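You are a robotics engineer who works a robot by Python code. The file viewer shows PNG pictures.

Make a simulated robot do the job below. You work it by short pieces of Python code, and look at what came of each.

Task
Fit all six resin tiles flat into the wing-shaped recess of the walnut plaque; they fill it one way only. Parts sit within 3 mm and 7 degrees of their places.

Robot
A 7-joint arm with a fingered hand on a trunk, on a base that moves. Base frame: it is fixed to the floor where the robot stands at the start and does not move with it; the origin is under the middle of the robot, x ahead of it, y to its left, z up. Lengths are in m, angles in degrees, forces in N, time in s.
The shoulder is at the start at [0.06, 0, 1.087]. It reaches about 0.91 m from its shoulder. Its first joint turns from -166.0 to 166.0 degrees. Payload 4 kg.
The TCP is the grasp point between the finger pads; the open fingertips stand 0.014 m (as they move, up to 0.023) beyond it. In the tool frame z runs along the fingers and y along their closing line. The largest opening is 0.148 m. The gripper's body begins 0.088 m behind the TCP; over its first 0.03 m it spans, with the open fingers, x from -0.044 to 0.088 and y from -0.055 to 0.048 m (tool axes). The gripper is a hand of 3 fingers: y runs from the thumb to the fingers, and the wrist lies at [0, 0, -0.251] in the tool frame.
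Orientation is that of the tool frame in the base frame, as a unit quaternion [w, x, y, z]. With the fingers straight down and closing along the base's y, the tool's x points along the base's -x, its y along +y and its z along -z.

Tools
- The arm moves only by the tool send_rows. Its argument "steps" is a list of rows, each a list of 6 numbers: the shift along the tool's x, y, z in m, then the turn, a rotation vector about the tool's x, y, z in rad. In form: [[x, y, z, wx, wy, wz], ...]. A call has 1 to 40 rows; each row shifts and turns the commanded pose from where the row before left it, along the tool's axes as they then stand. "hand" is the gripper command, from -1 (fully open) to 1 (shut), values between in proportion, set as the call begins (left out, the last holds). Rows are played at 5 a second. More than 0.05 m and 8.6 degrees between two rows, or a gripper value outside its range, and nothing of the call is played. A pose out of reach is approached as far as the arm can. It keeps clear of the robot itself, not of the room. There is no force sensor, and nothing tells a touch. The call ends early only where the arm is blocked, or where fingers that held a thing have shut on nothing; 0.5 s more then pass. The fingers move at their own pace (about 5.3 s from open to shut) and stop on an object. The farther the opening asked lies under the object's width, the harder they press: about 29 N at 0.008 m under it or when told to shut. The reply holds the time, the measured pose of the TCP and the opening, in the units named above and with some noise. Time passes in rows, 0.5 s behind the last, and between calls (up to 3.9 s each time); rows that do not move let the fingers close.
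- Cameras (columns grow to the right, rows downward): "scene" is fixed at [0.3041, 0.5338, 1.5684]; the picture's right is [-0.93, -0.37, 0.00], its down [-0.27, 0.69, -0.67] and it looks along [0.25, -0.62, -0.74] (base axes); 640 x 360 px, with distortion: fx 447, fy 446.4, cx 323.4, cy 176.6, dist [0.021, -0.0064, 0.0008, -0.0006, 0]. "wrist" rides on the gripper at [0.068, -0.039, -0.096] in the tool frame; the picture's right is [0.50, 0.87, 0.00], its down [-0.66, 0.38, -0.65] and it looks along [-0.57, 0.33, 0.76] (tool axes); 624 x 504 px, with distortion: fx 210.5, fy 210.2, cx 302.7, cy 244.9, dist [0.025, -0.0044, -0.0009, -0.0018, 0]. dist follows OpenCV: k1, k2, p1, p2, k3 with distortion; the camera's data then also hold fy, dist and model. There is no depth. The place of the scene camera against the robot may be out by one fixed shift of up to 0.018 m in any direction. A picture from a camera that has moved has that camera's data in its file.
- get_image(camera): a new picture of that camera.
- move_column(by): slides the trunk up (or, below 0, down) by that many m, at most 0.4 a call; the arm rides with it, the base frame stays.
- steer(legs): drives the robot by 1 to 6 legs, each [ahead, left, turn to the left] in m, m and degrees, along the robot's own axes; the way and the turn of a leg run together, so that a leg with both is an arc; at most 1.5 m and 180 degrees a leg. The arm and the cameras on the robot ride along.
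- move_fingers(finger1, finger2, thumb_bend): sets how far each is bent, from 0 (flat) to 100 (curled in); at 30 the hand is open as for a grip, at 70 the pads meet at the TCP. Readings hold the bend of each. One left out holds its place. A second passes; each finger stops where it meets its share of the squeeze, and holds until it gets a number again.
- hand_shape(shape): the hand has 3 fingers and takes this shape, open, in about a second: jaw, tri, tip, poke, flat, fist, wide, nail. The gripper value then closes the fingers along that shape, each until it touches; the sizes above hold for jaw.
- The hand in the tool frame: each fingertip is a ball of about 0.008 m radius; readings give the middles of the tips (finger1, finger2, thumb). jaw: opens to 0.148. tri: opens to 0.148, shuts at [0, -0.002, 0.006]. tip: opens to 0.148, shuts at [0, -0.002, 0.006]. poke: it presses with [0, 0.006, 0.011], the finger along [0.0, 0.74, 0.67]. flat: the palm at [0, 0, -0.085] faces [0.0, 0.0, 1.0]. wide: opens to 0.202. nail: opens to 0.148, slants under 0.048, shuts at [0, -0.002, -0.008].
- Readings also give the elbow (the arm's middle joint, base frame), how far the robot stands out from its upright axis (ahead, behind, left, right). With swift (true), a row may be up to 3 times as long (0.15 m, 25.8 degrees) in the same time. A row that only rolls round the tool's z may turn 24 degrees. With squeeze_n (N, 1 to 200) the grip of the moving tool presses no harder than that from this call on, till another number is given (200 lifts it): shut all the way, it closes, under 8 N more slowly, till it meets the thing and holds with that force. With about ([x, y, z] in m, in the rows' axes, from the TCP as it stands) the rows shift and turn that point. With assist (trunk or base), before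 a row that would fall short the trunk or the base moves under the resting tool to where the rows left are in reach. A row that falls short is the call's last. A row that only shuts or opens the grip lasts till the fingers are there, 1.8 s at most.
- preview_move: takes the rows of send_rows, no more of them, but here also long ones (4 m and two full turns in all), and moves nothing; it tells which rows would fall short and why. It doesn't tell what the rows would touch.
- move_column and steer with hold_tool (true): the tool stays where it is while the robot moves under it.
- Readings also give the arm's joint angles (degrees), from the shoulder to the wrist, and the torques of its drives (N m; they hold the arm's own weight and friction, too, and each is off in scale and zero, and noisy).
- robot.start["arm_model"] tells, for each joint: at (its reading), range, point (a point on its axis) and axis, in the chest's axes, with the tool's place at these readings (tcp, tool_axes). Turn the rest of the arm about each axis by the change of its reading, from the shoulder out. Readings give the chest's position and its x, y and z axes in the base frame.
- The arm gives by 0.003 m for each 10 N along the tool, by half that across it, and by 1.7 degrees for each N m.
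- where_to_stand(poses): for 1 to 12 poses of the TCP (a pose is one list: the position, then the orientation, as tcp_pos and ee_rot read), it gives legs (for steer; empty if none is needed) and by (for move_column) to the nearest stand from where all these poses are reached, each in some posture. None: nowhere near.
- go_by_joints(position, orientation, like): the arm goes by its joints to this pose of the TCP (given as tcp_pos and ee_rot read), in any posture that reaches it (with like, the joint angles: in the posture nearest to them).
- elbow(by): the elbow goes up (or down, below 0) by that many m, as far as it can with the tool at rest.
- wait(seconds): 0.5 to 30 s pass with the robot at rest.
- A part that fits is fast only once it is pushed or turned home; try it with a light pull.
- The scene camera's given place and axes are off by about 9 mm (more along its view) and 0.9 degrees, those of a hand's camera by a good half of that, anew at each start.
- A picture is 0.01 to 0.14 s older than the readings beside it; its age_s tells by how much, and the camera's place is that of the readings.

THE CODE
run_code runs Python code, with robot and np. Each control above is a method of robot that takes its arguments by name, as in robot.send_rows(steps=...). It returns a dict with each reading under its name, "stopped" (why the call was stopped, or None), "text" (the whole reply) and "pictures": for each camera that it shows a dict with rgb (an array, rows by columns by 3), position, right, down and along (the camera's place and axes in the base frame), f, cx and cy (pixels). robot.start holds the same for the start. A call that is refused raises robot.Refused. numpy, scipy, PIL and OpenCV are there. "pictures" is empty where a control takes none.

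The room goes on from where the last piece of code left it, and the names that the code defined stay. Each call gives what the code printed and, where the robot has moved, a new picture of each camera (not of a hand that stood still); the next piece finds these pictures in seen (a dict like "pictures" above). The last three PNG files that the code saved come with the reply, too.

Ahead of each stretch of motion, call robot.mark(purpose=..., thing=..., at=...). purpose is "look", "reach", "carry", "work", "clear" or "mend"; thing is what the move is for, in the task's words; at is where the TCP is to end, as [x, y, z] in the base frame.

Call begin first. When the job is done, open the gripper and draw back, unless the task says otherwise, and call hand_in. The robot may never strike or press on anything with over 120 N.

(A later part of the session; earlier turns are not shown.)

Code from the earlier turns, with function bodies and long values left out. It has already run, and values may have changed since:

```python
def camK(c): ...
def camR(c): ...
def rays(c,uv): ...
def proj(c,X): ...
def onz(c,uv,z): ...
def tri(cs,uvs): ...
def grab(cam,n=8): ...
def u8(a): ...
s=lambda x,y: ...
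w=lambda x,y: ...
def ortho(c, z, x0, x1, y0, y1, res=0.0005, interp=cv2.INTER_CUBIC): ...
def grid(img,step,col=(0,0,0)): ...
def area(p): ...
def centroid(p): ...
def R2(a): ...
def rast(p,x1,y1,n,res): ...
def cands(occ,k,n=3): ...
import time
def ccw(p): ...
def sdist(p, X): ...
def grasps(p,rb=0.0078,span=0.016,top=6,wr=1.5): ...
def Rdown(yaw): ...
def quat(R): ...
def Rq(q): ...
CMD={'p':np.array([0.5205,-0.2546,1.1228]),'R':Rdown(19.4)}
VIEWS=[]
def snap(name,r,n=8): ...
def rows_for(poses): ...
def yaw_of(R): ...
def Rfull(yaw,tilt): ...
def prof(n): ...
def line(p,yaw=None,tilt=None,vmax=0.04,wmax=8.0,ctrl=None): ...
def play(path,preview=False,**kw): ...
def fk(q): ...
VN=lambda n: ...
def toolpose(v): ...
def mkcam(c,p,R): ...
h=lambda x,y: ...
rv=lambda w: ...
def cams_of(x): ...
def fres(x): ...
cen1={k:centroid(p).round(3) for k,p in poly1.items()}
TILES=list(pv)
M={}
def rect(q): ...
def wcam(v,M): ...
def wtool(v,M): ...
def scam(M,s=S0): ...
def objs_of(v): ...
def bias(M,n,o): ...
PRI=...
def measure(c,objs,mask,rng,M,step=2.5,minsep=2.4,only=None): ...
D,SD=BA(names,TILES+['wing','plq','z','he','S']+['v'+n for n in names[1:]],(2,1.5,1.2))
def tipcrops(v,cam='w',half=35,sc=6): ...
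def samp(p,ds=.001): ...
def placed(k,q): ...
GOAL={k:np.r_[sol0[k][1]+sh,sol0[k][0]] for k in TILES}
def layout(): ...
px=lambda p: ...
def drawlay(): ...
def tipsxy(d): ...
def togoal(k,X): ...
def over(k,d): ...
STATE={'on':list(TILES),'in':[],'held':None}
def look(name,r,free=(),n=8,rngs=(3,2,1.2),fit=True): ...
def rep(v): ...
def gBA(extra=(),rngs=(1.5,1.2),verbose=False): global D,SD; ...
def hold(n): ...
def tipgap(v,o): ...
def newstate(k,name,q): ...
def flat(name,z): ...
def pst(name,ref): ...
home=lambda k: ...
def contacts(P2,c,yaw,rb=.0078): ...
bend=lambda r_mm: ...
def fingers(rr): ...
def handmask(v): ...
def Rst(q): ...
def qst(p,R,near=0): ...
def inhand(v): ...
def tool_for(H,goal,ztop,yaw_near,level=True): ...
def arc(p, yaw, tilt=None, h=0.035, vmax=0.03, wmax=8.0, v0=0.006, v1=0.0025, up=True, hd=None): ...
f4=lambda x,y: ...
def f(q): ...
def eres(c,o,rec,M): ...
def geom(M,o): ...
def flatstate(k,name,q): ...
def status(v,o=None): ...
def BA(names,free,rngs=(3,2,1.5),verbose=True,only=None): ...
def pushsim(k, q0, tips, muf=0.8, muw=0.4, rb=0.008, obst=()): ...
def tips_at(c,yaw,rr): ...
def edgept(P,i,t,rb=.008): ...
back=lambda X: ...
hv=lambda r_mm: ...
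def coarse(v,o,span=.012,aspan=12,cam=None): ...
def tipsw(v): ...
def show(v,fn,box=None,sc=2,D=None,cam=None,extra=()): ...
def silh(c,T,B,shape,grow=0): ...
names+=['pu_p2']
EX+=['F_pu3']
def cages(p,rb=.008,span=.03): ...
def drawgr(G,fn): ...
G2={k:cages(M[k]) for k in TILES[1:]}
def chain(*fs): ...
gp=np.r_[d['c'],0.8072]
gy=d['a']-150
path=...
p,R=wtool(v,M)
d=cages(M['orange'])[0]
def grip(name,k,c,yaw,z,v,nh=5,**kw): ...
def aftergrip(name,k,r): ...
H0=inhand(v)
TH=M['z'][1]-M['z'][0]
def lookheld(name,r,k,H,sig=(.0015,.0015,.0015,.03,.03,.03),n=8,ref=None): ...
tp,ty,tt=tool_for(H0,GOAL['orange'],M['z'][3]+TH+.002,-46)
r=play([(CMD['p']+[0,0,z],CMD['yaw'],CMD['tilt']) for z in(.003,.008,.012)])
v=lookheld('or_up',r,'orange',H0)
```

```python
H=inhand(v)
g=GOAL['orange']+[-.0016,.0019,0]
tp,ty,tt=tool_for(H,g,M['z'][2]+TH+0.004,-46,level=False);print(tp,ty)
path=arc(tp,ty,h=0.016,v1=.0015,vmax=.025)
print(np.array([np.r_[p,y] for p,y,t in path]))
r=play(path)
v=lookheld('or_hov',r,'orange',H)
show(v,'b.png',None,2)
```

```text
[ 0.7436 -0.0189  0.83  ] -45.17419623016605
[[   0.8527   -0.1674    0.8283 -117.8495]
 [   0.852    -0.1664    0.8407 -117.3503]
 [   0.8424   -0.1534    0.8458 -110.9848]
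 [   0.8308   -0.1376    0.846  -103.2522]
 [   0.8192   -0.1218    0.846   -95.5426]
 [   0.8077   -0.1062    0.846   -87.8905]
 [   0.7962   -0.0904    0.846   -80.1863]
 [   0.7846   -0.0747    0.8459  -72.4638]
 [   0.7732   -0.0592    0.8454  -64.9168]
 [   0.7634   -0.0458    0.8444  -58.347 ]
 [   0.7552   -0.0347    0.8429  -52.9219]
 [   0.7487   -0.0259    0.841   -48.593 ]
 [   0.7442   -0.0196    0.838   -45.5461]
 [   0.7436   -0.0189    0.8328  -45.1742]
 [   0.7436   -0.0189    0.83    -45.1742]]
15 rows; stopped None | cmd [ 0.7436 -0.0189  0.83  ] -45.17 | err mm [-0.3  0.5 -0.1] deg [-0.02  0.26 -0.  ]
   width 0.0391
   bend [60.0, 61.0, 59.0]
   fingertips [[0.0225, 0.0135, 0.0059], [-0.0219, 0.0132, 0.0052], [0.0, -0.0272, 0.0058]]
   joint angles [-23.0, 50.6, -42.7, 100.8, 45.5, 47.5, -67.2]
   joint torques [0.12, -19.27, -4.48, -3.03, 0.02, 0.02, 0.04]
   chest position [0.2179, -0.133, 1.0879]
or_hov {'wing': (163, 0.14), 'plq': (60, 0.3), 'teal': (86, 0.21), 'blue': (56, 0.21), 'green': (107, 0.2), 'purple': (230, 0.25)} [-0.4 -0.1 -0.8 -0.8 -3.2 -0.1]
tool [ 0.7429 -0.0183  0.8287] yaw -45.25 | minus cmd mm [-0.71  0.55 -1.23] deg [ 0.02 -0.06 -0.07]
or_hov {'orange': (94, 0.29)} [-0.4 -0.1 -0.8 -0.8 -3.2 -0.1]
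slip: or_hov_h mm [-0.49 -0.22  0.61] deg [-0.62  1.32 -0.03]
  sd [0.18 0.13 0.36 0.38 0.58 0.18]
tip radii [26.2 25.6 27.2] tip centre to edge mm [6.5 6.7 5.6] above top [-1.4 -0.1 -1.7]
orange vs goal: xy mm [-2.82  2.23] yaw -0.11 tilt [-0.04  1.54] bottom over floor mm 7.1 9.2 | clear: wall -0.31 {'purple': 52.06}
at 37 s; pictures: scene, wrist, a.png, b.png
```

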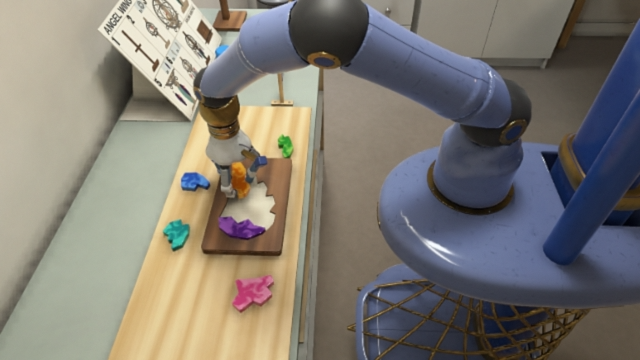

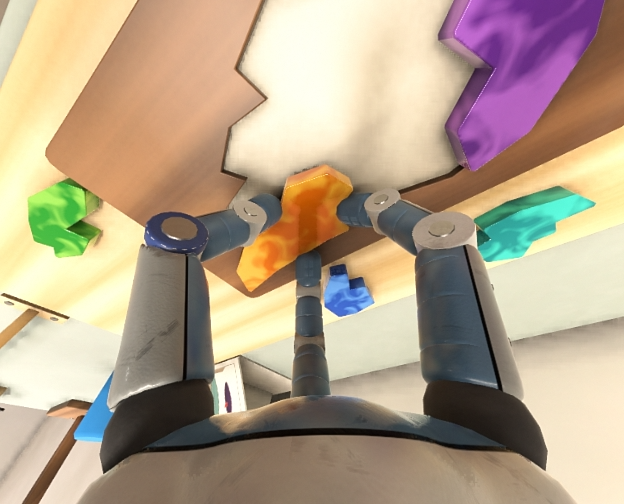

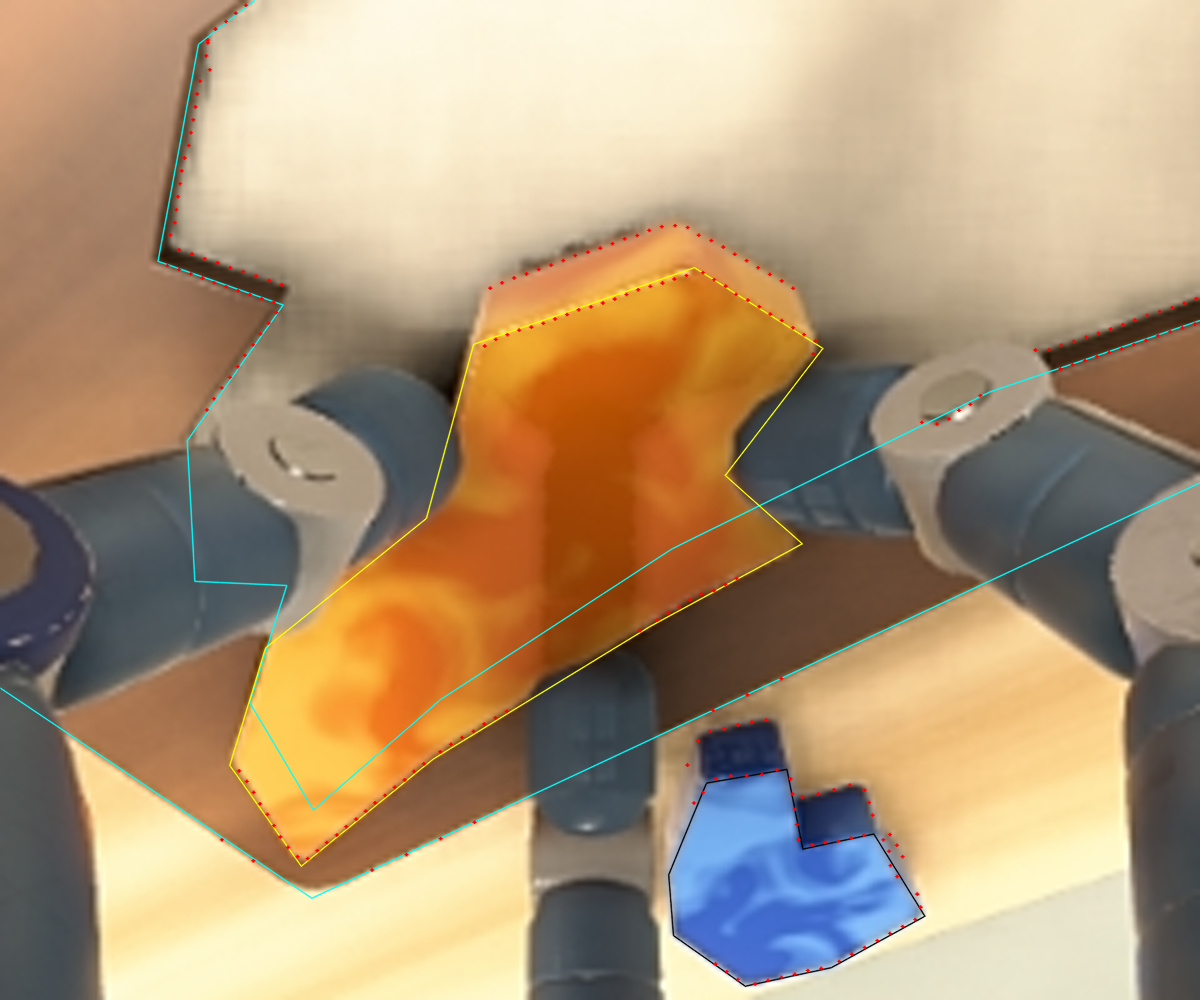

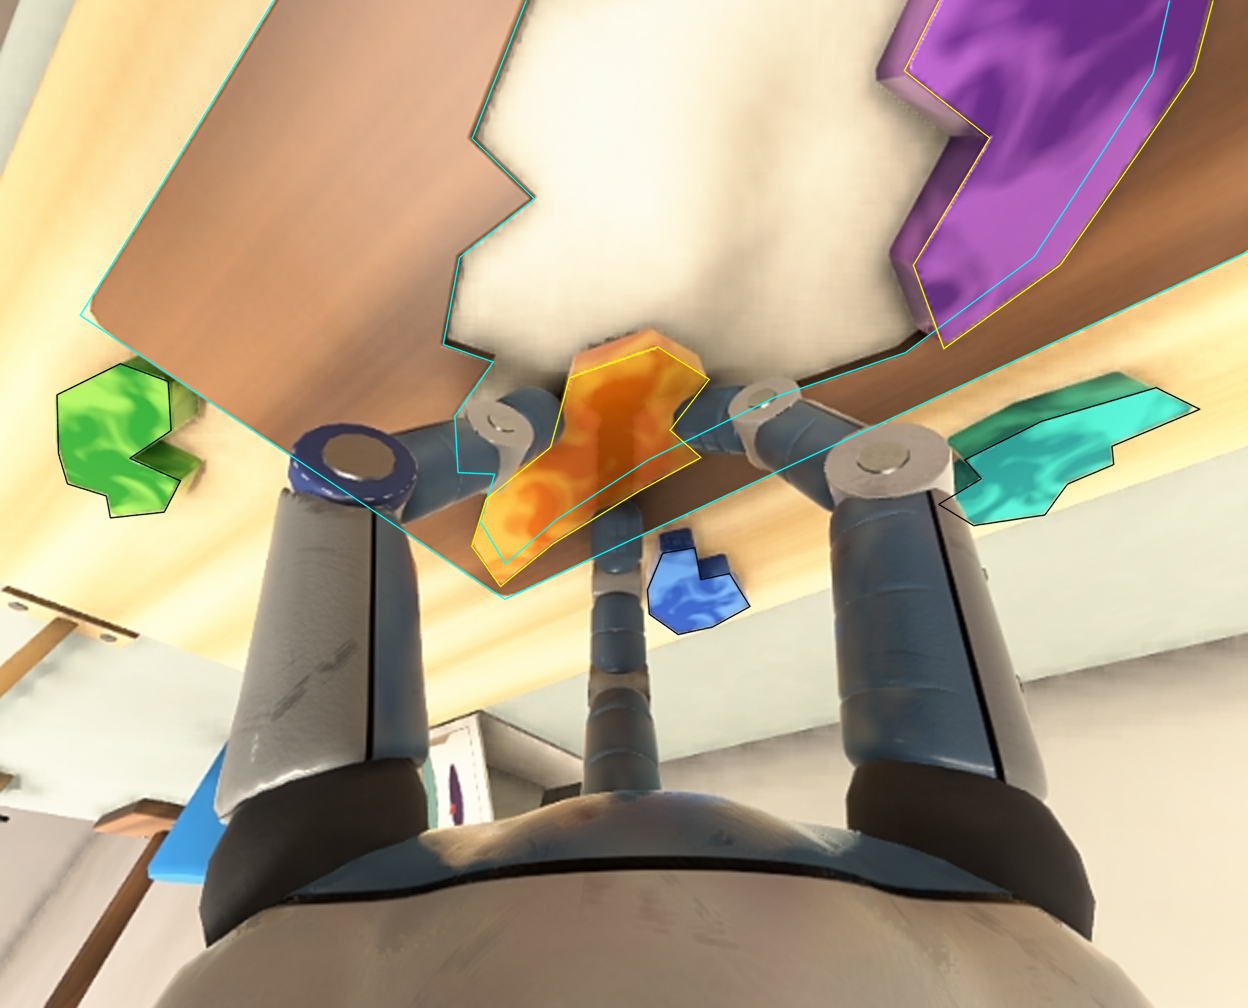

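```python
for k in TILES:M['G_'+k]=GOAL[k];PRI['G_'+k]=(GOAL[k].copy(),np.array([.005,.005,.1]))
M['gap']=np.array([.0005,.001]);PRI['gap']=(M['gap'].copy(),np.array([.001,.001]))
def laypoly(): return {**{k:placed(k,GOAL[k]) for k in TILES},'wing':M['wing']}
PL=laypoly();CON=[]
for a,k in enumerate(TILES):
    P=PL[k]
    for i in range(len(P)):
        A,B=P[i],P[(i+1)%len(P)];L=np.linalg.norm(B-A);e=(B-A)/L
        for j in TILES[a+1:]+['wing']:
            Q=PL[j]
            for m in range(len(Q)):
                C_,D_=Q[m],Q[(m+1)%len(Q)];f=(D_-C_)/np.linalg.norm(D_-C_)
                if e@f*(1 if j=='wing' else -1)<np.cos(np.radians(6 if L>.008 else 15)):continue
                t0,t1=sorted([(C_-A)@e,(D_-A)@e]);t0,t1=max(t0,0),min(t1,L)
                mid=A+e*(t0+t1)/2-C_
                if t1-t0>.003 and abs(mid[0]*f[1]-mid[1]*f[0])<.0025:CON+=[(k,i,t/L,j,m) for t in(t0,t1)]
def layres():
    PL=laypoly();o=[]
    for k,i,t,j,m in CON:
        P,Q=PL[k],PL[j];X=P[i]+t*(P[(i+1)%len(P)]-P[i])-Q[m];f=Q[(m+1)%len(Q)]-Q[m];dd=(X[0]*f[1]-X[1]*f[0])/np.hypot(*f)
        o.append(-dd-M['gap'][0] if j=='wing' else dd-M['gap'][1])
    return np.array(o)/.00007
print(len(CON),layres().std()*.07)
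def BA(names,free,rngs=(3,2,1.5),verbose=True,only=None,xres=None):
    start={k:M[k].copy() for k in free};xres=xres or (lambda:np.zeros(0))
    getc=lambda n,M:scam(M) if n=='S' else wcam(VN(n),M)
    for rng in rngs:
        D=[]
        for n in names:
            if n=='S':ob,mk=objs_of(VIEWS[0]),np.zeros((360,640),np.uint8)
            else:ob,mk=objs_of(VN(n)),handmask(VN(n))
            D+=[(n,o,rec) for o,rec in measure(getc(n,M),ob,mk,rng,M,only=only)]
        def blk(d,c=None):
            n,o,rec=d;return (eres(c or getc(n,M),o,rec,M)+bias(M,n,o))*rec[:,8]/.4*np.where((rec[:,9]>0)&(rec[:,2]==0)&(o[0]!='wing'),.5,1)
        def dep(k,d):
            n,o,_=d
            return k in('z','bias','bev','pbev') or (k=='he' and n!='S') or (k=='S' and n=='S') or k=='v'+n or k in o
        ofs=np.r_[0,np.cumsum([len(d[2]) for d in D])]
        for it in range(3):
            r0=np.concatenate([blk(d) for d in D]+[xres()]);J=[];pr=[];pw=[]
            for k in free:
                fl=M[k].reshape(-1);idx=[a for a,d in enumerate(D) if dep(k,d)]
                mu,sd=PRI.get(k,(np.zeros(6),np.array([.0005]*3+[.0012]*3)) if k[0]=='v' else (start[k].ravel(),np.full(fl.size,.003)))
                pr+=list((fl-mu)/sd);pw+=list(1/sd);cc={}
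                for a in range(fl.size):
                    fl[a]+=1e-6;col=np.zeros(len(r0))
                    if k in('he','S') or k[0]=='v':cc={}
                    for b in idx:
                        n=D[b][0]
                        if n not in cc:cc[n]=getc(n,M)
                        col[ofs[b]:ofs[b+1]]=(blk(D[b],cc[n])-r0[ofs[b]:ofs[b+1]])/1e-6
                    col[ofs[-1]:]=(xres()-r0[ofs[-1]:])/1e-6
                    fl[a]-=1e-6;J.append(col)
            J=np.array(J).T;pr=np.array(pr);pw=np.array(pw);dx=np.zeros(len(pw))
            for _ in range(6):
                wt=1/(1+((r0+J@dx)/(rng*.7))**2);wt[ofs[-1]:]=1;Hs=J.T@(J*wt[:,None])+np.diag(pw**2);dx=-np.linalg.solve(Hs,J.T@(wt*r0)+pw*pr)
            a=0
            for k in free: M[k].reshape(-1)[:]+=dx[a:a+M[k].size];a+=M[k].size
            if np.abs(dx).max()<3e-4:break
    sd=np.sqrt(np.diag(np.linalg.inv(Hs)));a=0;SD={}
    for k in free:SD[k]=sd[a:a+M[k].size];a+=M[k].size
    if verbose:
        for n in names: print(n,{d[1][0]:(len(d[2]),round(float(1.48*np.median(np.abs(blk(d)*.4/d[2][:,8]))),2)) for d in D if d[0]==n},'' if n=='S' else (M['v'+n]*1e3).round(1))
    return D,SD
M['pbev']=np.array([.0005,.0002,.0004,.0,.0001,0,0,0]);PRI['pbev']=(M['pbev'].copy(),np.array([.001,.001,.001,1e-6,.0003,.0003,.0003,1e-6]))
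def eres(c,o,rec,M):
    G=np.array(geom(M,o));i,j,l=rec[:,:3].astype(int).T;e=G[l,j]-G[l,i];X=G[l,i]+rec[:,3:4]*e
    b,a1,a2,a3=M['bev'] if o[0] in TILES else M['pbev'][:4] if o[0]=='plq' else M['pbev'][4:]
    n=np.c_[e[:,1],-e[:,0],0*e[:,0]]*(-1 if o[0]=='wing' else 1);n/=np.linalg.norm(n,axis=1,keepdims=True);fc=rec[:,9]>0
    d=c['position']-X;al=np.arctan2(np.abs((d*n).sum(1)),d[:,2])
    ins=np.where(fc,np.where(l==1,a3*np.sin(2*al),a1),b*(1-np.cos(al)));low=np.where(fc,np.where(l==1,0,a2),b*(1-np.sin(al)))
    X=X-n*ins[:,None];X[:,2]-=low
    return ((proj(c,X)-rec[:,4:6])*rec[:,6:8]).sum(1)
def gBA(extra=(),rngs=(1.5,1.2),verbose=False):
    global D,SD,TH
    D,SD=BA(names,TILES+['wing','plq','z','he','S','gap','pbev']+['G_'+k for k in TILES]+['v'+n for n in names[1:]]+list(extra),rngs,verbose,xres=layres);TH=M['z'][1]-M['z'][0]
    for k in('z','he','plq','gap','bev','pbev','bias'):print(k,(M[k]*1e3).round(2),end='; ')
    print('layres',layres().std().round(2))
names+=['or_hov'];EX+=['or_hov_h'];t0=time.time();gBA(EX,verbose=True);print(time.time()-t0)
for k in TILES:print(k,GOAL[k][:2],np.degrees(GOAL[k][2]).round(2))
status(v);status(v,v['in'][0])
def edgeclear(v,o=None):
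    o=o or v['held'];k=o[0];B=geom(M,o)[1][:,:2];Q={j[0]:geom(M,j)[0][:,:2] for j in v['in'] if j!=o};Q['wing']=M['wing'];Q[k]=B;out=[]
    for a,i,t,j,m in CON:
        if k in(a,j) and a in Q and j in Q:
            P,W=Q[a],Q[j];X=P[i]+t*(P[(i+1)%len(P)]-P[i])-W[m];f=W[(m+1)%len(W)]-W[m];dd=(X[0]*f[1]-X[1]*f[0])/np.hypot(*f)*(-1 if j=='wing' else 1)
            e=(P[(i+1)%len(P)]-P[i])*(1 if a==k else -1);out.append((j if a==k else a,round(np.degrees(np.arctan2(-e[0],e[1]))),round(float(dd*1e3),1)))
    print('  edges (other, outward azimuth, clearance at ends):',[(a[0],a[1],a[2],b[2]) for a,b in zip(out[::2],out[1::2])])
edgeclear(v)
```

```text
92 0.34695079923534716
S {'wing': (71, 0.09), 'plq': (28, 0.09), 'purple': (49, 0.16), 'pink': (49, 0.2), 'teal': (35, 0.14), 'blue': (31, 0.11), 'orange': (35, 0.19), 'green': (10, 0.12)} 
steered {'wing': (55, 0.13), 'plq': (27, 0.08), 'purple': (16, 0.14), 'pink': (24, 0.17), 'teal': (13, 0.07), 'blue': (13, 0.12), 'orange': (29, 0.17), 'green': (31, 0.18)} [ 0.   0.1  0.2  0.4 -0.2 -0. ]
in1 {'wing': (244, 0.13), 'plq': (74, 0.1), 'purple': (25, 0.22), 'teal': (23, 0.12), 'blue': (52, 0.11), 'orange': (115, 0.13), 'green': (91, 0.2)} [-0.1  0.3  0.3  0.3 -0.3 -1.6]
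in2 {'wing': (292, 0.12), 'plq': (75, 0.09), 'purple': (59, 0.24), 'teal': (92, 0.1), 'blue': (64, 0.11), 'green': (61, 0.19)} [ 0.5 -0.4  0.1 -1.5 -1.4  0.9]
in3 {'wing': (41, 0.13), 'plq': (24, 0.07), 'purple': (145, 0.15), 'pink': (131, 0.31), 'teal': (12, 0.23), 'blue': (34, 0.08), 'orange': (11, 0.21)} [ 0.1  0.   0.1 -1.1 -0.3  0.9]
pu_down {'wing': (51, 0.18), 'plq': (14, 0.09), 'purple': (169, 0.25), 'pink': (89, 0.13), 'teal': (62, 0.18), 'blue': (13, 0.1)} [ 0.1 -0.  -0.6  1.   0.6  0.9]
pu_touch {'wing': (46, 0.18), 'plq': (12, 0.13), 'pink': (54, 0.12), 'teal': (62, 0.16), 'blue': (13, 0.14), 'purple': (179, 0.27)} [ 0.  -0.1 -0.5  1.   0.3  0.7]
pu_pre {'wing': (47, 0.16), 'plq': (14, 0.15), 'pink': (52, 0.13), 'teal': (59, 0.17), 'blue': (13, 0.17), 'purple': (170, 0.25)} [-0.  -0.  -0.4  0.1  0.   0.8]
pu_hov {'wing': (293, 0.16), 'plq': (98, 0.12), 'pink': (211, 0.14), 'teal': (37, 0.16), 'orange': (38, 0.15), 'purple': (96, 0.27)} [-0.4 -0.1  0.3  0.1  1.1 -0.8]
pu_p0 {'wing': (296, 0.15), 'plq': (85, 0.11), 'pink': (50, 0.16), 'teal': (55, 0.12), 'blue': (30, 0.16), 'orange': (117, 0.16), 'purple': (117, 0.13)} [-0.8 -0.1  0.8  0.5  0.1  0.2]
pu_p1 {'wing': (280, 0.16), 'plq': (57, 0.1), 'pink': (67, 0.1), 'teal': (86, 0.1), 'blue': (44, 0.19), 'orange': (40, 0.17), 'purple': (247, 0.23)} [ 0.8  0.   0.5  0.9  1.1 -1.4]
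pu_p2 {'wing': (44, 0.15), 'plq': (54, 0.17), 'pink': (78, 0.15), 'teal': (87, 0.15), 'purple': (155, 0.16)} [-0.  -0.1 -0.1 -0.3  0.6 -0.9]
or_down {'wing': (31, 0.09), 'plq': (1, 0.85), 'orange': (150, 0.19), 'green': (103, 0.1)} [ 0.1  0.2 -0.2  0.3  0.1  0.3]
or_hov {'wing': (163, 0.11), 'plq': (61, 0.06), 'teal': (85, 0.14), 'blue': (57, 0.13), 'green': (106, 0.14), 'purple': (203, 0.16), 'orange': (95, 0.23)} [-0.3 -0.  -0.6 -0.6 -1.4  0. ]
z [787.94 800.87 807.52 802.92]; he [-1.45 -1.17  0.04  2.    1.83  5.43]; plq [700.52   1.65 342.93  79.93 130.13]; gap [0.36 0.82]; bev [0.82 0.11 0.48 0.18]; pbev [ 0.64  0.23  0.39  0.    0.64  0.43  0.31 -0.  ]; bias [ 0.11  0.01 -0.14  0.09 -0.04 -0.13]; layres 0.69
7.363584518432617
purple [0.6836 0.0786] 89.98
pink [0.7176 0.0344] 70.75
teal [ 0.6791 -0.0015] 220.02
blue [0.6572 0.0376] 160.54
orange [ 0.749  -0.0357] 69.83
green [ 0.7123 -0.0425] 201.5
orange vs goal: xy mm [-2.63  1.54] yaw 0.29 tilt [0.25 1.46] bottom over floor mm 6.7 9.1 | clear: wall -0.11 {'purple': 52.06}
purple vs goal: xy mm [0.09 0.6 ] yaw -0.14 tilt [] bottom over floor mm 0.0 0.0 | clear: wall -0.23 {}
  edges (other, outward azimuth, clearance at ends): [('wing', -128, -0.1, -0.0), ('wing', -93, 1.9, 2.0), ('wing', 33, 1.7, 1.9), ('wing', 25, 2.3, 2.7), ('wing', 18, 2.7, 2.2), ('wing', 18, 2.8, 3.0)]
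at 37 s; pictures: none, as the robot has not moved
```

```python
def rel(*steps):
    p=CMD['p'].copy();y=CMD['yaw'];P=[]
    for s_ in steps:
        p=p+np.array(s_[:3])*1e-3;y+=s_[3] if len(s_)>3 else 0;P.append((p,y,CMD['tilt']))
    return P
r=play(rel((.6,.3,-.4,-.15),(.3,.2,-.8,-.1),(0,0,-1.3),(0,0,-1.3),(0,0,-1.2),(.5,-.6,-.6),(.7,-.8,-.1),(.6,-.7,0)))
v=lookheld('or_in',r,'orange',inhand(v),sig=(.001,.001,.0005,.01,.01,.02));edgeclear(v)
```

```text
8 rows; stopped None | cmd [ 0.7463 -0.0205  0.8243] -45.42 | err mm [ 0.7  0.8 -1.2] deg [-0.02  0.26  0.14]
   width 0.0391
   bend [60.0, 61.0, 59.0]
   fingertips [[0.0225, 0.0135, 0.0059], [-0.0219, 0.0132, 0.0052], [0.0, -0.0272, 0.0058]]
   joint angles [-22.2, 51.4, -42.1, 100.2, 45.8, 47.2, -67.5]
   joint torques [0.09, -18.85, -4.28, -2.96, 0.04, -0.03, 0.03]
   chest position [0.2179, -0.133, 1.0879]
or_in {'wing': (182, 0.13), 'plq': (62, 0.07), 'teal': (102, 0.17), 'blue': (64, 0.16), 'green': (104, 0.19), 'purple': (220, 0.16)} [-0.5 -0.8  0.3 -0.5 -1.9  0.4]
tool [ 0.7459 -0.0205  0.8236] yaw -45.27 | minus cmd mm [-0.38 -0.05 -0.72] deg [0.04 0.04 0.16]
or_in {'orange': (101, 0.2)} [-0.5 -0.8  0.3 -0.5 -1.9  0.4]
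slip: or_in_h mm [-0.05  0.02  0.07] deg [-0.04  0.04  0.  ]
  sd [0.13 0.12 0.24 0.28 0.38 0.15]
tip radii [26.2 25.6 27.2] tip centre to edge mm [6.1 6.7 5.4] above top [-1.2  0.1 -1.3]
orange vs goal: xy mm [ 0.26 -0.71] yaw 0.27 tilt [0.22 1.5 ] bottom over floor mm 1.4 3.8 | clear: wall -0.19 {'purple': 54.86}
  edges (other, outward azimuth, clearance at ends): [('wing', -128, -0.1, -0.0), ('wing', -93, -0.2, -0.1), ('wing', 33, 0.5, 0.7), ('wing', 25, 0.6, 0.9), ('wing', 18, 0.9, 0.5), ('wing', 18, 0.7, 0.9)]
at 39 s; pictures: scene, wrist, a.png
```

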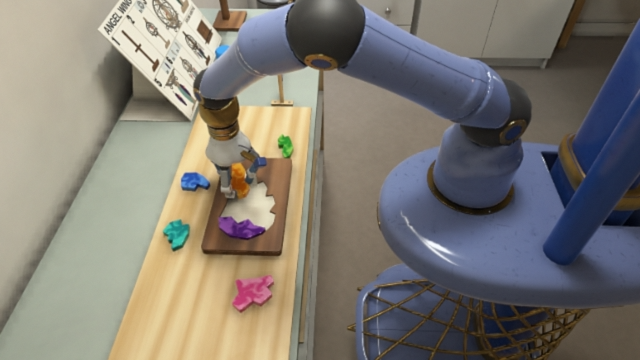

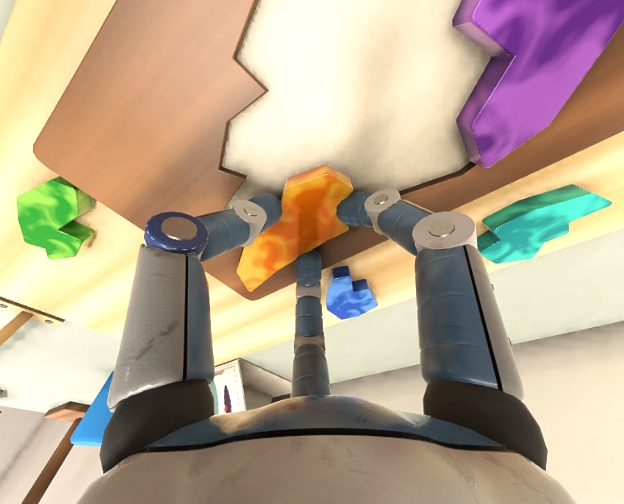

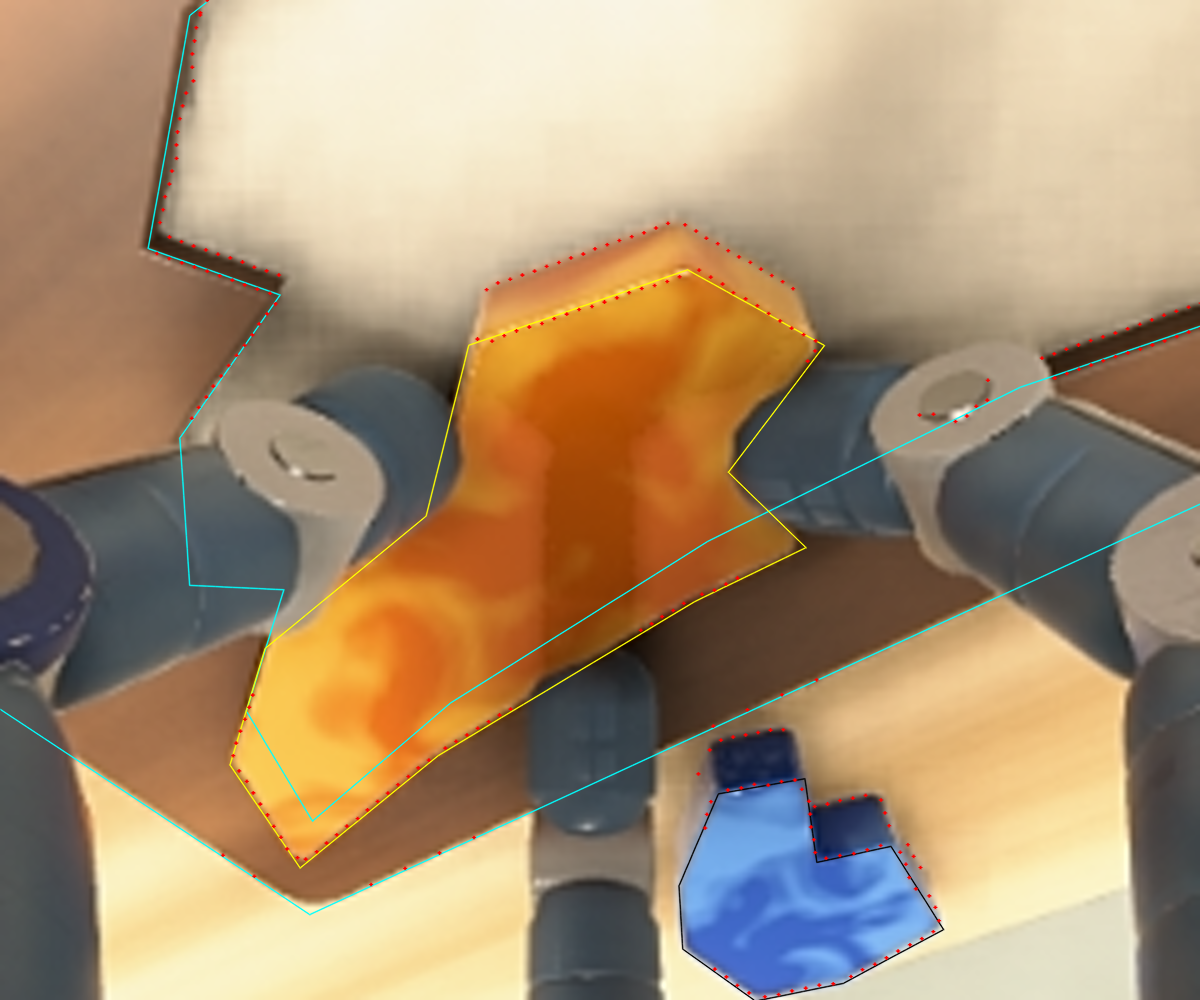

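```python
def afterrel(name,k,r,q):
    STATE['held']=None;o=flatstate(k,'F_'+name,q[[0,1,-1]]);STATE['in']=[x for x in STATE['in'] if x[0]!=k]+[o]
    v=look(name,r,fit=False);BA([name],['v'+name],only=[x for x in objs_of(v) if x!=o]);rep(v)
    o6=newstate(k,name+'_6',np.r_[q[:2],M['z'][3]+TH+.001,0,0,q[-1]]);PRI[o6[1]][1][:]=[.003,.003,.004,.1,.1,.1];v['in'][-1]=o6
    coarse(v,o6,.004,6);BA([name],[o6[1]],(4,3,2,1.3),only=[o6]);print('free fit:',end=' ');status(v,o6)
    v['in'][-1]=o;M[o[1]][:]=M[o6[1]][[0,1,5]];v['D'],_=BA([name],[o[1]],only=[o]);status(v,o);edgeclear(v,o);tipgap(v,o)
    show(v,'a.png',(190,120,430,320),5);return v
robot.mark(purpose='clear',thing='orange resin tile',at=[float(a) for a in CMD['p']])
r=play(hold(1),hand=hv(36))
v=afterrel('or_rel','orange',r,M['or_in_h'])
```

```text
1 rows; stopped None | cmd [ 0.7463 -0.0205  0.8243] -45.42 | err mm [ 0.6  0.9 -0.7] deg [-0.06  0.15  0.14]
   width 0.0578
   bend [55.0, 53.0, 55.0]
   fingertips [[0.0312, 0.0176, 0.0067], [-0.0342, 0.0209, 0.0063], [-0.0001, -0.036, 0.006]]
   joint angles [-22.3, 51.3, -42.1, 100.3, 45.7, 47.1, -67.5]
   joint torques [-0.1, -19.13, -4.37, -2.41, -0.01, -0.05, 0.01]
   chest position [0.2177, -0.133, 1.088]
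or_rel {'wing': (154, 0.15), 'plq': (68, 0.09), 'teal': (84, 0.18), 'blue': (69, 0.16), 'green': (92, 0.15), 'purple': (216, 0.15)} [-0.3 -0.9  0.3 -0.2 -2.2 -0.8]
tool [ 0.7459 -0.0204  0.824 ] yaw -45.26 | minus cmd mm [-0.44  0.05 -0.25] deg [ 0.01 -0.05  0.17]
or_rel {'orange': (146, 0.17)} [-0.3 -0.9  0.3 -0.2 -2.2 -0.8]
free fit: orange vs goal: xy mm [-0.24 -0.51] yaw 0.46 tilt [-0.18  1.64] bottom over floor mm -0.3 1.8 | clear: wall -0.31 {'purple': 54.67}
or_rel {'orange': (148, 0.18)} [-0.3 -0.9  0.3 -0.2 -2.2 -0.8]
orange vs goal: xy mm [-0.04 -0.41] yaw 0.07 tilt [] bottom over floor mm 0.0 0.0 | clear: wall -0.01 {'purple': 54.57}
  edges (other, outward azimuth, clearance at ends): [('wing', -128, 0.0, 0.1), ('wing', -93, -0.0, 0.0), ('wing', 32, 0.5, 0.6), ('wing', 24, 0.5, 0.7), ('wing', 18, 0.7, 0.2), ('wing', 18, 0.5, 0.7)]
tip radii [35.8 40.1 36. ] tip centre to edge mm [11.3 18.3 14.1] above top [1.5 1.9 2.1]
at 41 s; pictures: scene, wrist, a.png
```

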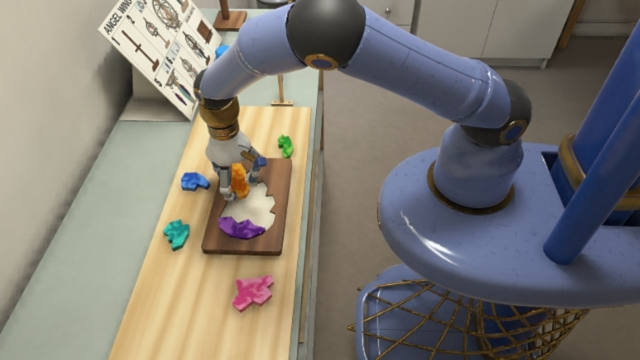

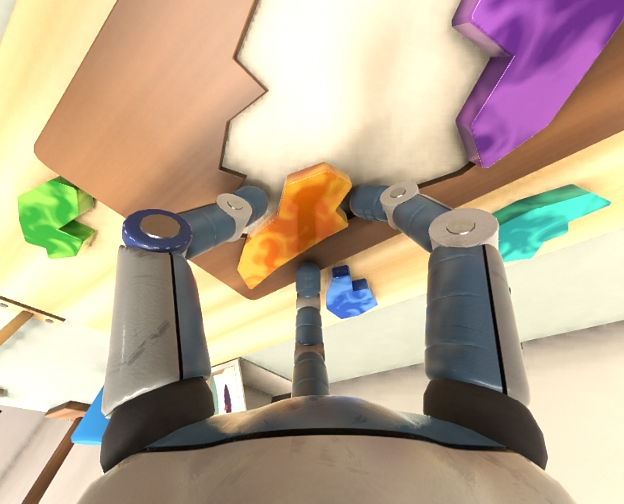

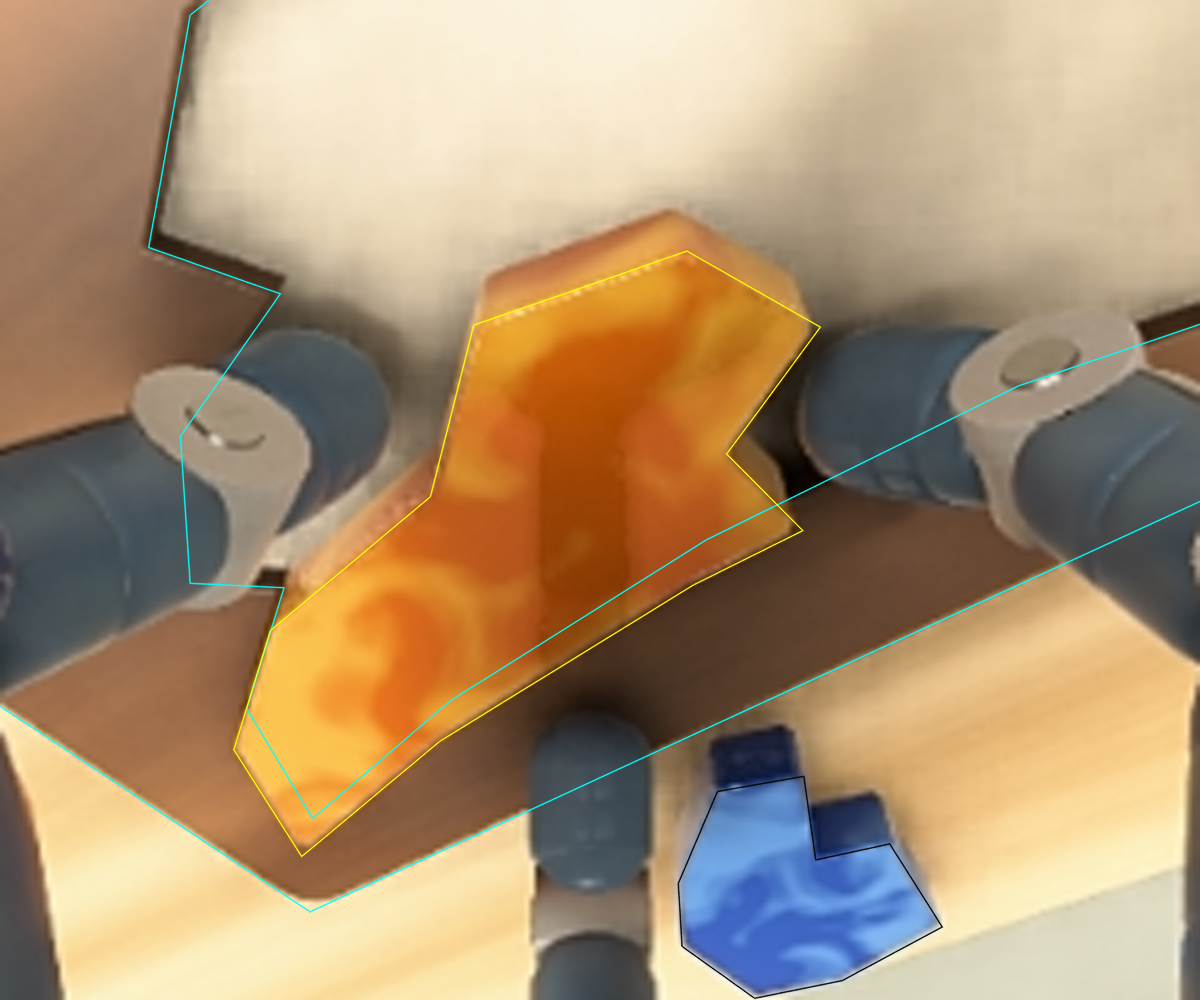

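```python
names+=['or_rel'];EX+=['F_or_rel'];gBA(EX);status(v,v['in'][-1])
Pg=placed('green',GOAL['green']);print(px(Pg))
from scipy.optimize import minimize
def notchpt(P,i,rb):
    n=[np.array([e[1],-e[0]])/np.linalg.norm(e) for e in(P[i]-P[i-1],P[(i+1)%len(P)]-P[i])];return P[i]+np.linalg.solve(n,[rb,rb])
def from_tips(k,X,rb=.0068):
    X=np.array(X);c=minimize(lambda c:np.linalg.norm(X*1e3-c,axis=1).sum(),X.mean(0)*1e3).x/1e3;az=np.degrees(np.arctan2(*(X-c).T[::-1]))%360;i=np.argsort(az)
    d=dict(a=round(az[i[0]],1),c=c,r=np.linalg.norm(X-c,axis=1)[i]);p=M[k];q=sdist(p,tipsxy(d))[1]
    d['dev']=np.array([b for a,b in contacts(p,c,d['a']-30,rb)])[[1,0,2]];d['w']=np.linalg.solve(np.r_[q.T,np.ones((1,3))],np.r_[centroid(p),1]);return d
near=lambda k,xy:int(np.linalg.norm(px(placed(k,GOAL[k]))-xy,axis=1).argmin())
iN,iT,iB=near('green',(855,505)),near('green',(742,505)),near('green',(728,665));print(iN,iT,iB)
P=M['green'];GG={'green':[from_tips('green',[notchpt(P,iN,.0068),edgept(P,iT,t,.0068),edgept(P,iB,s_,.0068)]) for t,s_ in[(.6,.3),(.6,.5),(.6,.7),(.7,.7),(.7,.8)]]}
drawgr(GG,'a.png')
for d in GG['green']:print(sdist(geom(M,v['in'][-1])[0][:,:2],togoal('green',tipsxy(d)))[0]*1e3, sdist(rect(M['plq']),tipsxy({**d,'r':d['r']+.007}))[0]*1e3)
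```

```text
z [787.82 800.77 807.4  802.81]; he [-1.45 -1.23  0.15  1.9   1.72  5.3 ]; plq [700.53   1.69 343.12  79.94 130.14]; gap [0.34 0.77]; bev [0.81 0.1  0.46 0.19]; pbev [ 0.63  0.13  0.34  0.    0.64  0.41  0.29 -0.  ]; bias [ 0.11  0.   -0.16  0.09 -0.05 -0.14]; layres 0.68
orange vs goal: xy mm [-0.06 -0.37] yaw 0.03 tilt [] bottom over floor mm 0.0 0.0 | clear: wall -0.01 {'purple': 54.61}
[[ 915  547]
 [ 857  505]
 [ 958  437]
 [1008  333]
 [ 950  313]
 [ 814  384]
 [ 754  479]
 [ 707  579]
 [ 757  604]
 [ 727  669]
 [ 840  638]]
1 6 9
green
   0 depth 0.0 95.4 [ 0.719  -0.2109] [31.5 19.3 23.1] [26  8 18] [ 0.79  0.61 -0.4 ] [[], [('teal', -6), ('orange', 9)], [('teal', 5)]] 
   1 depth 0.0 98.9 [ 0.7206 -0.2081] [28.9 22.2 21.4] [23  4 15] [ 0.85  0.57 -0.42] [[], [('teal', -6), ('orange', 9)], []] 
   2 depth 0.0 102.6 [ 0.7218 -0.2051] [26.2 25.1 20.2] [-84   1  11] [ 0.74  0.34 -0.07] [[], [('teal', -6), ('orange', 9)], []] 
   3 depth 0.0 104.4 [ 0.7229 -0.206 ] [27.3 25.3 18.9] [-68  -1   9] [ 0.76  0.34 -0.1 ] [[], [('teal', -6)], []] 
   4 depth 0.0 106.2 [ 0.7233 -0.2044] [25.8 26.7 18.6] [-64  -3   7] [ 0.99  0.51 -0.5 ] [[], [('teal', -6)], []] 
[30.7344  8.6946 43.278 ] [39.0004 83.4212 97.2584]
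[30.7485  8.6842 42.6544] [38.9105 83.8173 92.7265]
[30.726   8.7013 42.5502] [38.8362 84.2581 88.135 ]
[30.7114 10.6355 42.5521] [38.8113 86.4923 87.9489]
[30.7416 10.608  42.6882] [38.7973 86.6625 85.6734]
at 41 s; pictures: a.png
```

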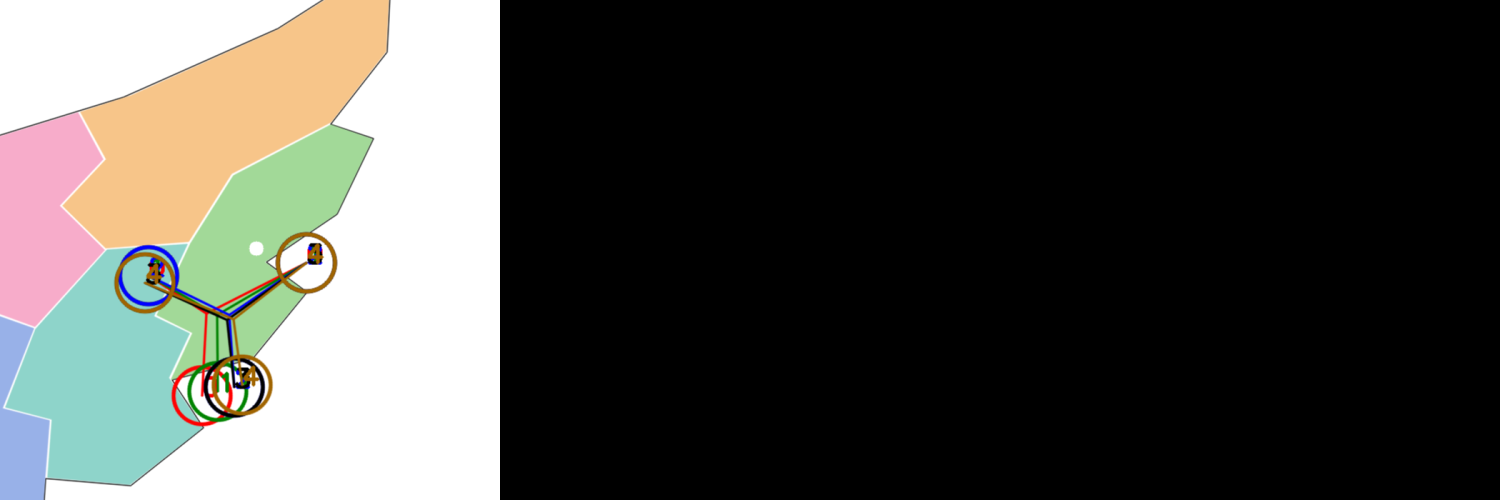

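```python
def green_grasp():
    P=M['green'];return from_tips('green',[notchpt(P,iN,.0072),edgept(P,iT,.74,.0068),edgept(P,iB,.33,.0068)])
d=green_grasp();print(d);gp=np.r_[d['c'],0.8078];gy=d['a']-150
path=arc(gp,gy,h=0.022,vmax=.035,v0=.006,v1=.0012)
print(np.array([np.r_[p,y] for p,y,t in path]))
robot.mark(purpose='reach',thing='green resin tile',at=[float(a) for a in gp])
r=play(path,hand=hv(41))
v=look('gr_down',r);names.append('gr_down');gBA(EX);rep(v);tipgap(v,('green','on'))
p,R=wtool(v,M);print(contacts(M['green'],p[:2],yaw_of(R),.007));print(green_grasp())
show(v,'a.png',None,2)
```

```text
{'a': np.float64(98.0), 'c': array([ 0.721 , -0.2121]), 'r': array([0.0335, 0.0198, 0.0205]), 'dev': array([24,  5, 16]), 'w': array([ 0.8329,  0.6612, -0.494 ])}
[[  0.7463  -0.0205   0.8323 -45.4242]
 [  0.7458  -0.024    0.8433 -45.5469]
 [  0.7436  -0.0408   0.8462 -46.1209]
 [  0.7408  -0.0624   0.8463 -46.8614]
 [  0.7373  -0.0885   0.8463 -47.7581]
 [  0.7338  -0.1153   0.8463 -48.6788]
 [  0.7306  -0.1394   0.8462 -49.5048]
 [  0.7278  -0.1607   0.8448 -50.2376]
 [  0.7254  -0.1793   0.842  -50.876 ]
 [  0.7233  -0.1947   0.8379 -51.4033]
 [  0.7218  -0.2067   0.832  -51.8135]
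 [  0.721   -0.2121   0.8233 -52.    ]
 [  0.721   -0.2121   0.8154 -52.    ]
 [  0.721   -0.2121   0.8102 -52.    ]
 [  0.721   -0.2121   0.8078 -52.    ]]
15 rows; stopped None | cmd [ 0.721  -0.2121  0.8078] -52.0 | err mm [-0.2  3.  -1.5] deg [-0.15 -0.05  0.05]
   width 0.0658
   bend [52.0, 52.0, 52.0]
   fingertips [[0.0365, 0.0207, 0.0062], [-0.0368, 0.0209, 0.0064], [0.0001, -0.0414, 0.0057]]
   joint angles [0.1, 50.9, -41.5, 106.1, 49.2, 42.6, -88.2]
   joint torques [0.12, -19.13, -4.23, -2.57, 0.01, 0.01, -0.02]
   chest position [0.218, -0.1331, 1.088]
gr_down {'wing': (27, 0.18), 'plq': (19, 0.61), 'blue': (47, 0.24), 'green': (183, 0.24), 'orange': (74, 0.21)} [ 0.4 -0.5  0.6 -0.7 -0.2  1. ]
tool [ 0.7213 -0.21    0.807 ] yaw -51.92 | minus cmd mm [ 0.26  2.09 -0.8 ] deg [-0.2  -0.14  0.08]
z [787.8  800.72 807.37 802.77]; he [-1.48 -1.18  0.19  1.88  1.68  5.4 ]; plq [700.53   1.76 343.02  79.9  130.08]; gap [0.33 0.77]; bev [0.81 0.1  0.46 0.18]; pbev [ 0.64  0.55  0.56  0.    0.69  0.41  0.31 -0.  ]; bias [ 0.11  0.02 -0.16  0.09 -0.04 -0.14]; layres 0.68
tool [ 0.7212 -0.2099  0.8069] yaw -51.94 | minus cmd mm [ 0.2   2.25 -0.89] deg [-0.18 -0.13  0.06]
tip radii [42.  42.3 41.4] tip centre to edge mm [ 8.2 27.8 26.6] above top [-0.2 -0.1  0.5]
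[(31.4, 24), (20.7, 16), (21.6, 5)]
{'a': np.float64(97.9), 'c': array([ 0.7209, -0.2119]), 'r': array([0.0335, 0.0199, 0.0206]), 'dev': array([24,  5, 16]), 'w': array([ 0.7293,  0.3765, -0.1058])}
at 44 s; pictures: scene, wrist, a.png
```

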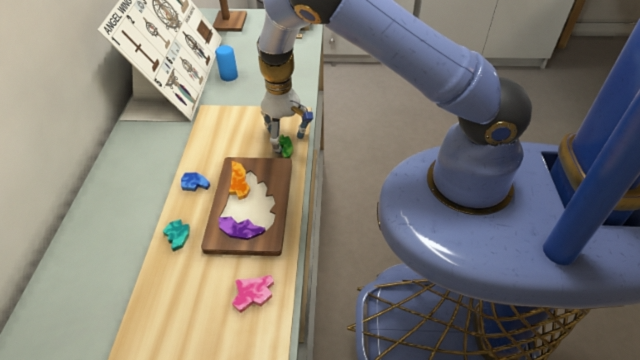

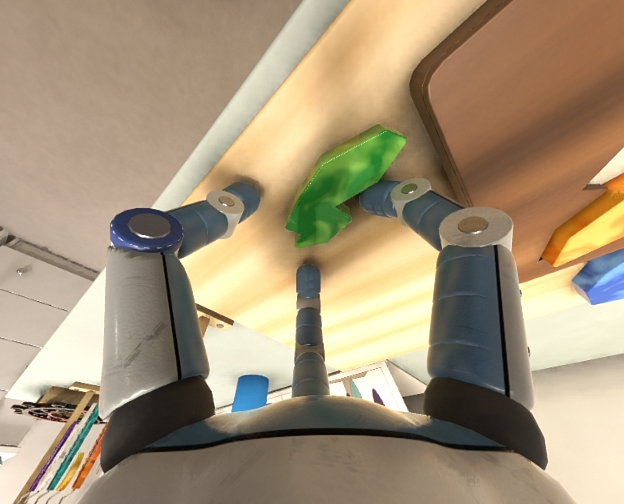

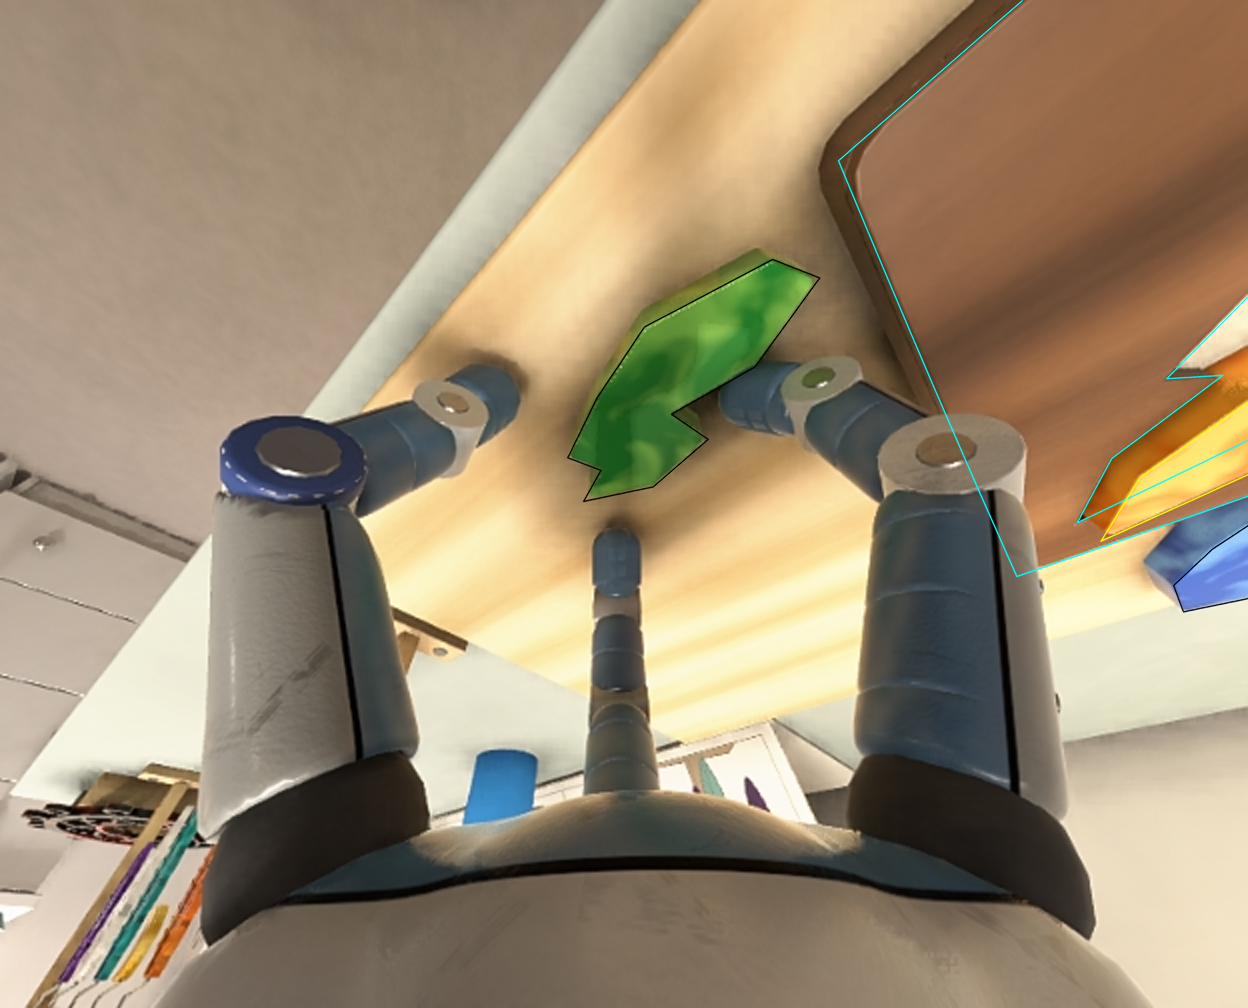

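```python
r=play(rel((0.2,-1.2,.3),(0.1,-1.0,.2)))
r=fingers(np.array([35.5,22.5,23.0]))
v=look('gr_pre',r,fit=False);o=flatstate('green','B_gr',np.r_[cen1['green'],0]);v['on'].remove('green');v['held']=o;BA(['gr_pre'],['vgr_pre','B_gr']);rep(v);print((M['B_gr']-np.r_[cen1['green'],0])*[1e3,1e3,57]);tipgap(v,o)
p,R=wtool(v,M);print(contacts(geom(M,o)[0][:,:2],p[:2],yaw_of(R),.007))
show(v,'a.png',(190,120,430,320),5)
```

```text
2 rows; stopped None | cmd [ 0.7213 -0.2143  0.8083] -52.0 | err mm [1.5 1.3 0.5] deg [-0.15 -0.05  0.05]
   width 0.0658
   bend [52.0, 52.0, 52.0]
   fingertips [[0.0365, 0.0207, 0.0062], [-0.0368, 0.0209, 0.0064], [0.0001, -0.0414, 0.0057]]
   joint angles [0.3, 50.8, -41.6, 105.8, 48.9, 43.0, -88.2]
   joint torques [0.13, -19.36, -4.52, -2.67, -0.02, 0.05, 0.03]
   chest position [0.2179, -0.1331, 1.088]
fingers None asked [35.5 22.5 23. ] radii [36.4 28.5 25.1] z [5.6 7.5 6. ] bend [55.0, 59.0, 61.0] clock 46.1
gr_pre {'wing': (25, 0.13), 'plq': (30, 0.15), 'blue': (47, 0.21), 'orange': (70, 0.17), 'green': (170, 0.22)} [-0.1  0.2 -0.2 -0.1  0.1  0.1]
tool [ 0.7222 -0.2123  0.8085] yaw -51.94 | minus cmd mm [0.91 2.   0.17] deg [-0.15 -0.12  0.06]
[-0.1521  0.033  -0.1313]
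tip radii [36.4 28.5 25.1] tip centre to edge mm [ 8.5 15.8 11.2] above top [2.  0.3 1.8]
[(34.4, 24), (19.1, 15), (20.8, 5)]
at 46 s; pictures: scene, wrist, a.png
```

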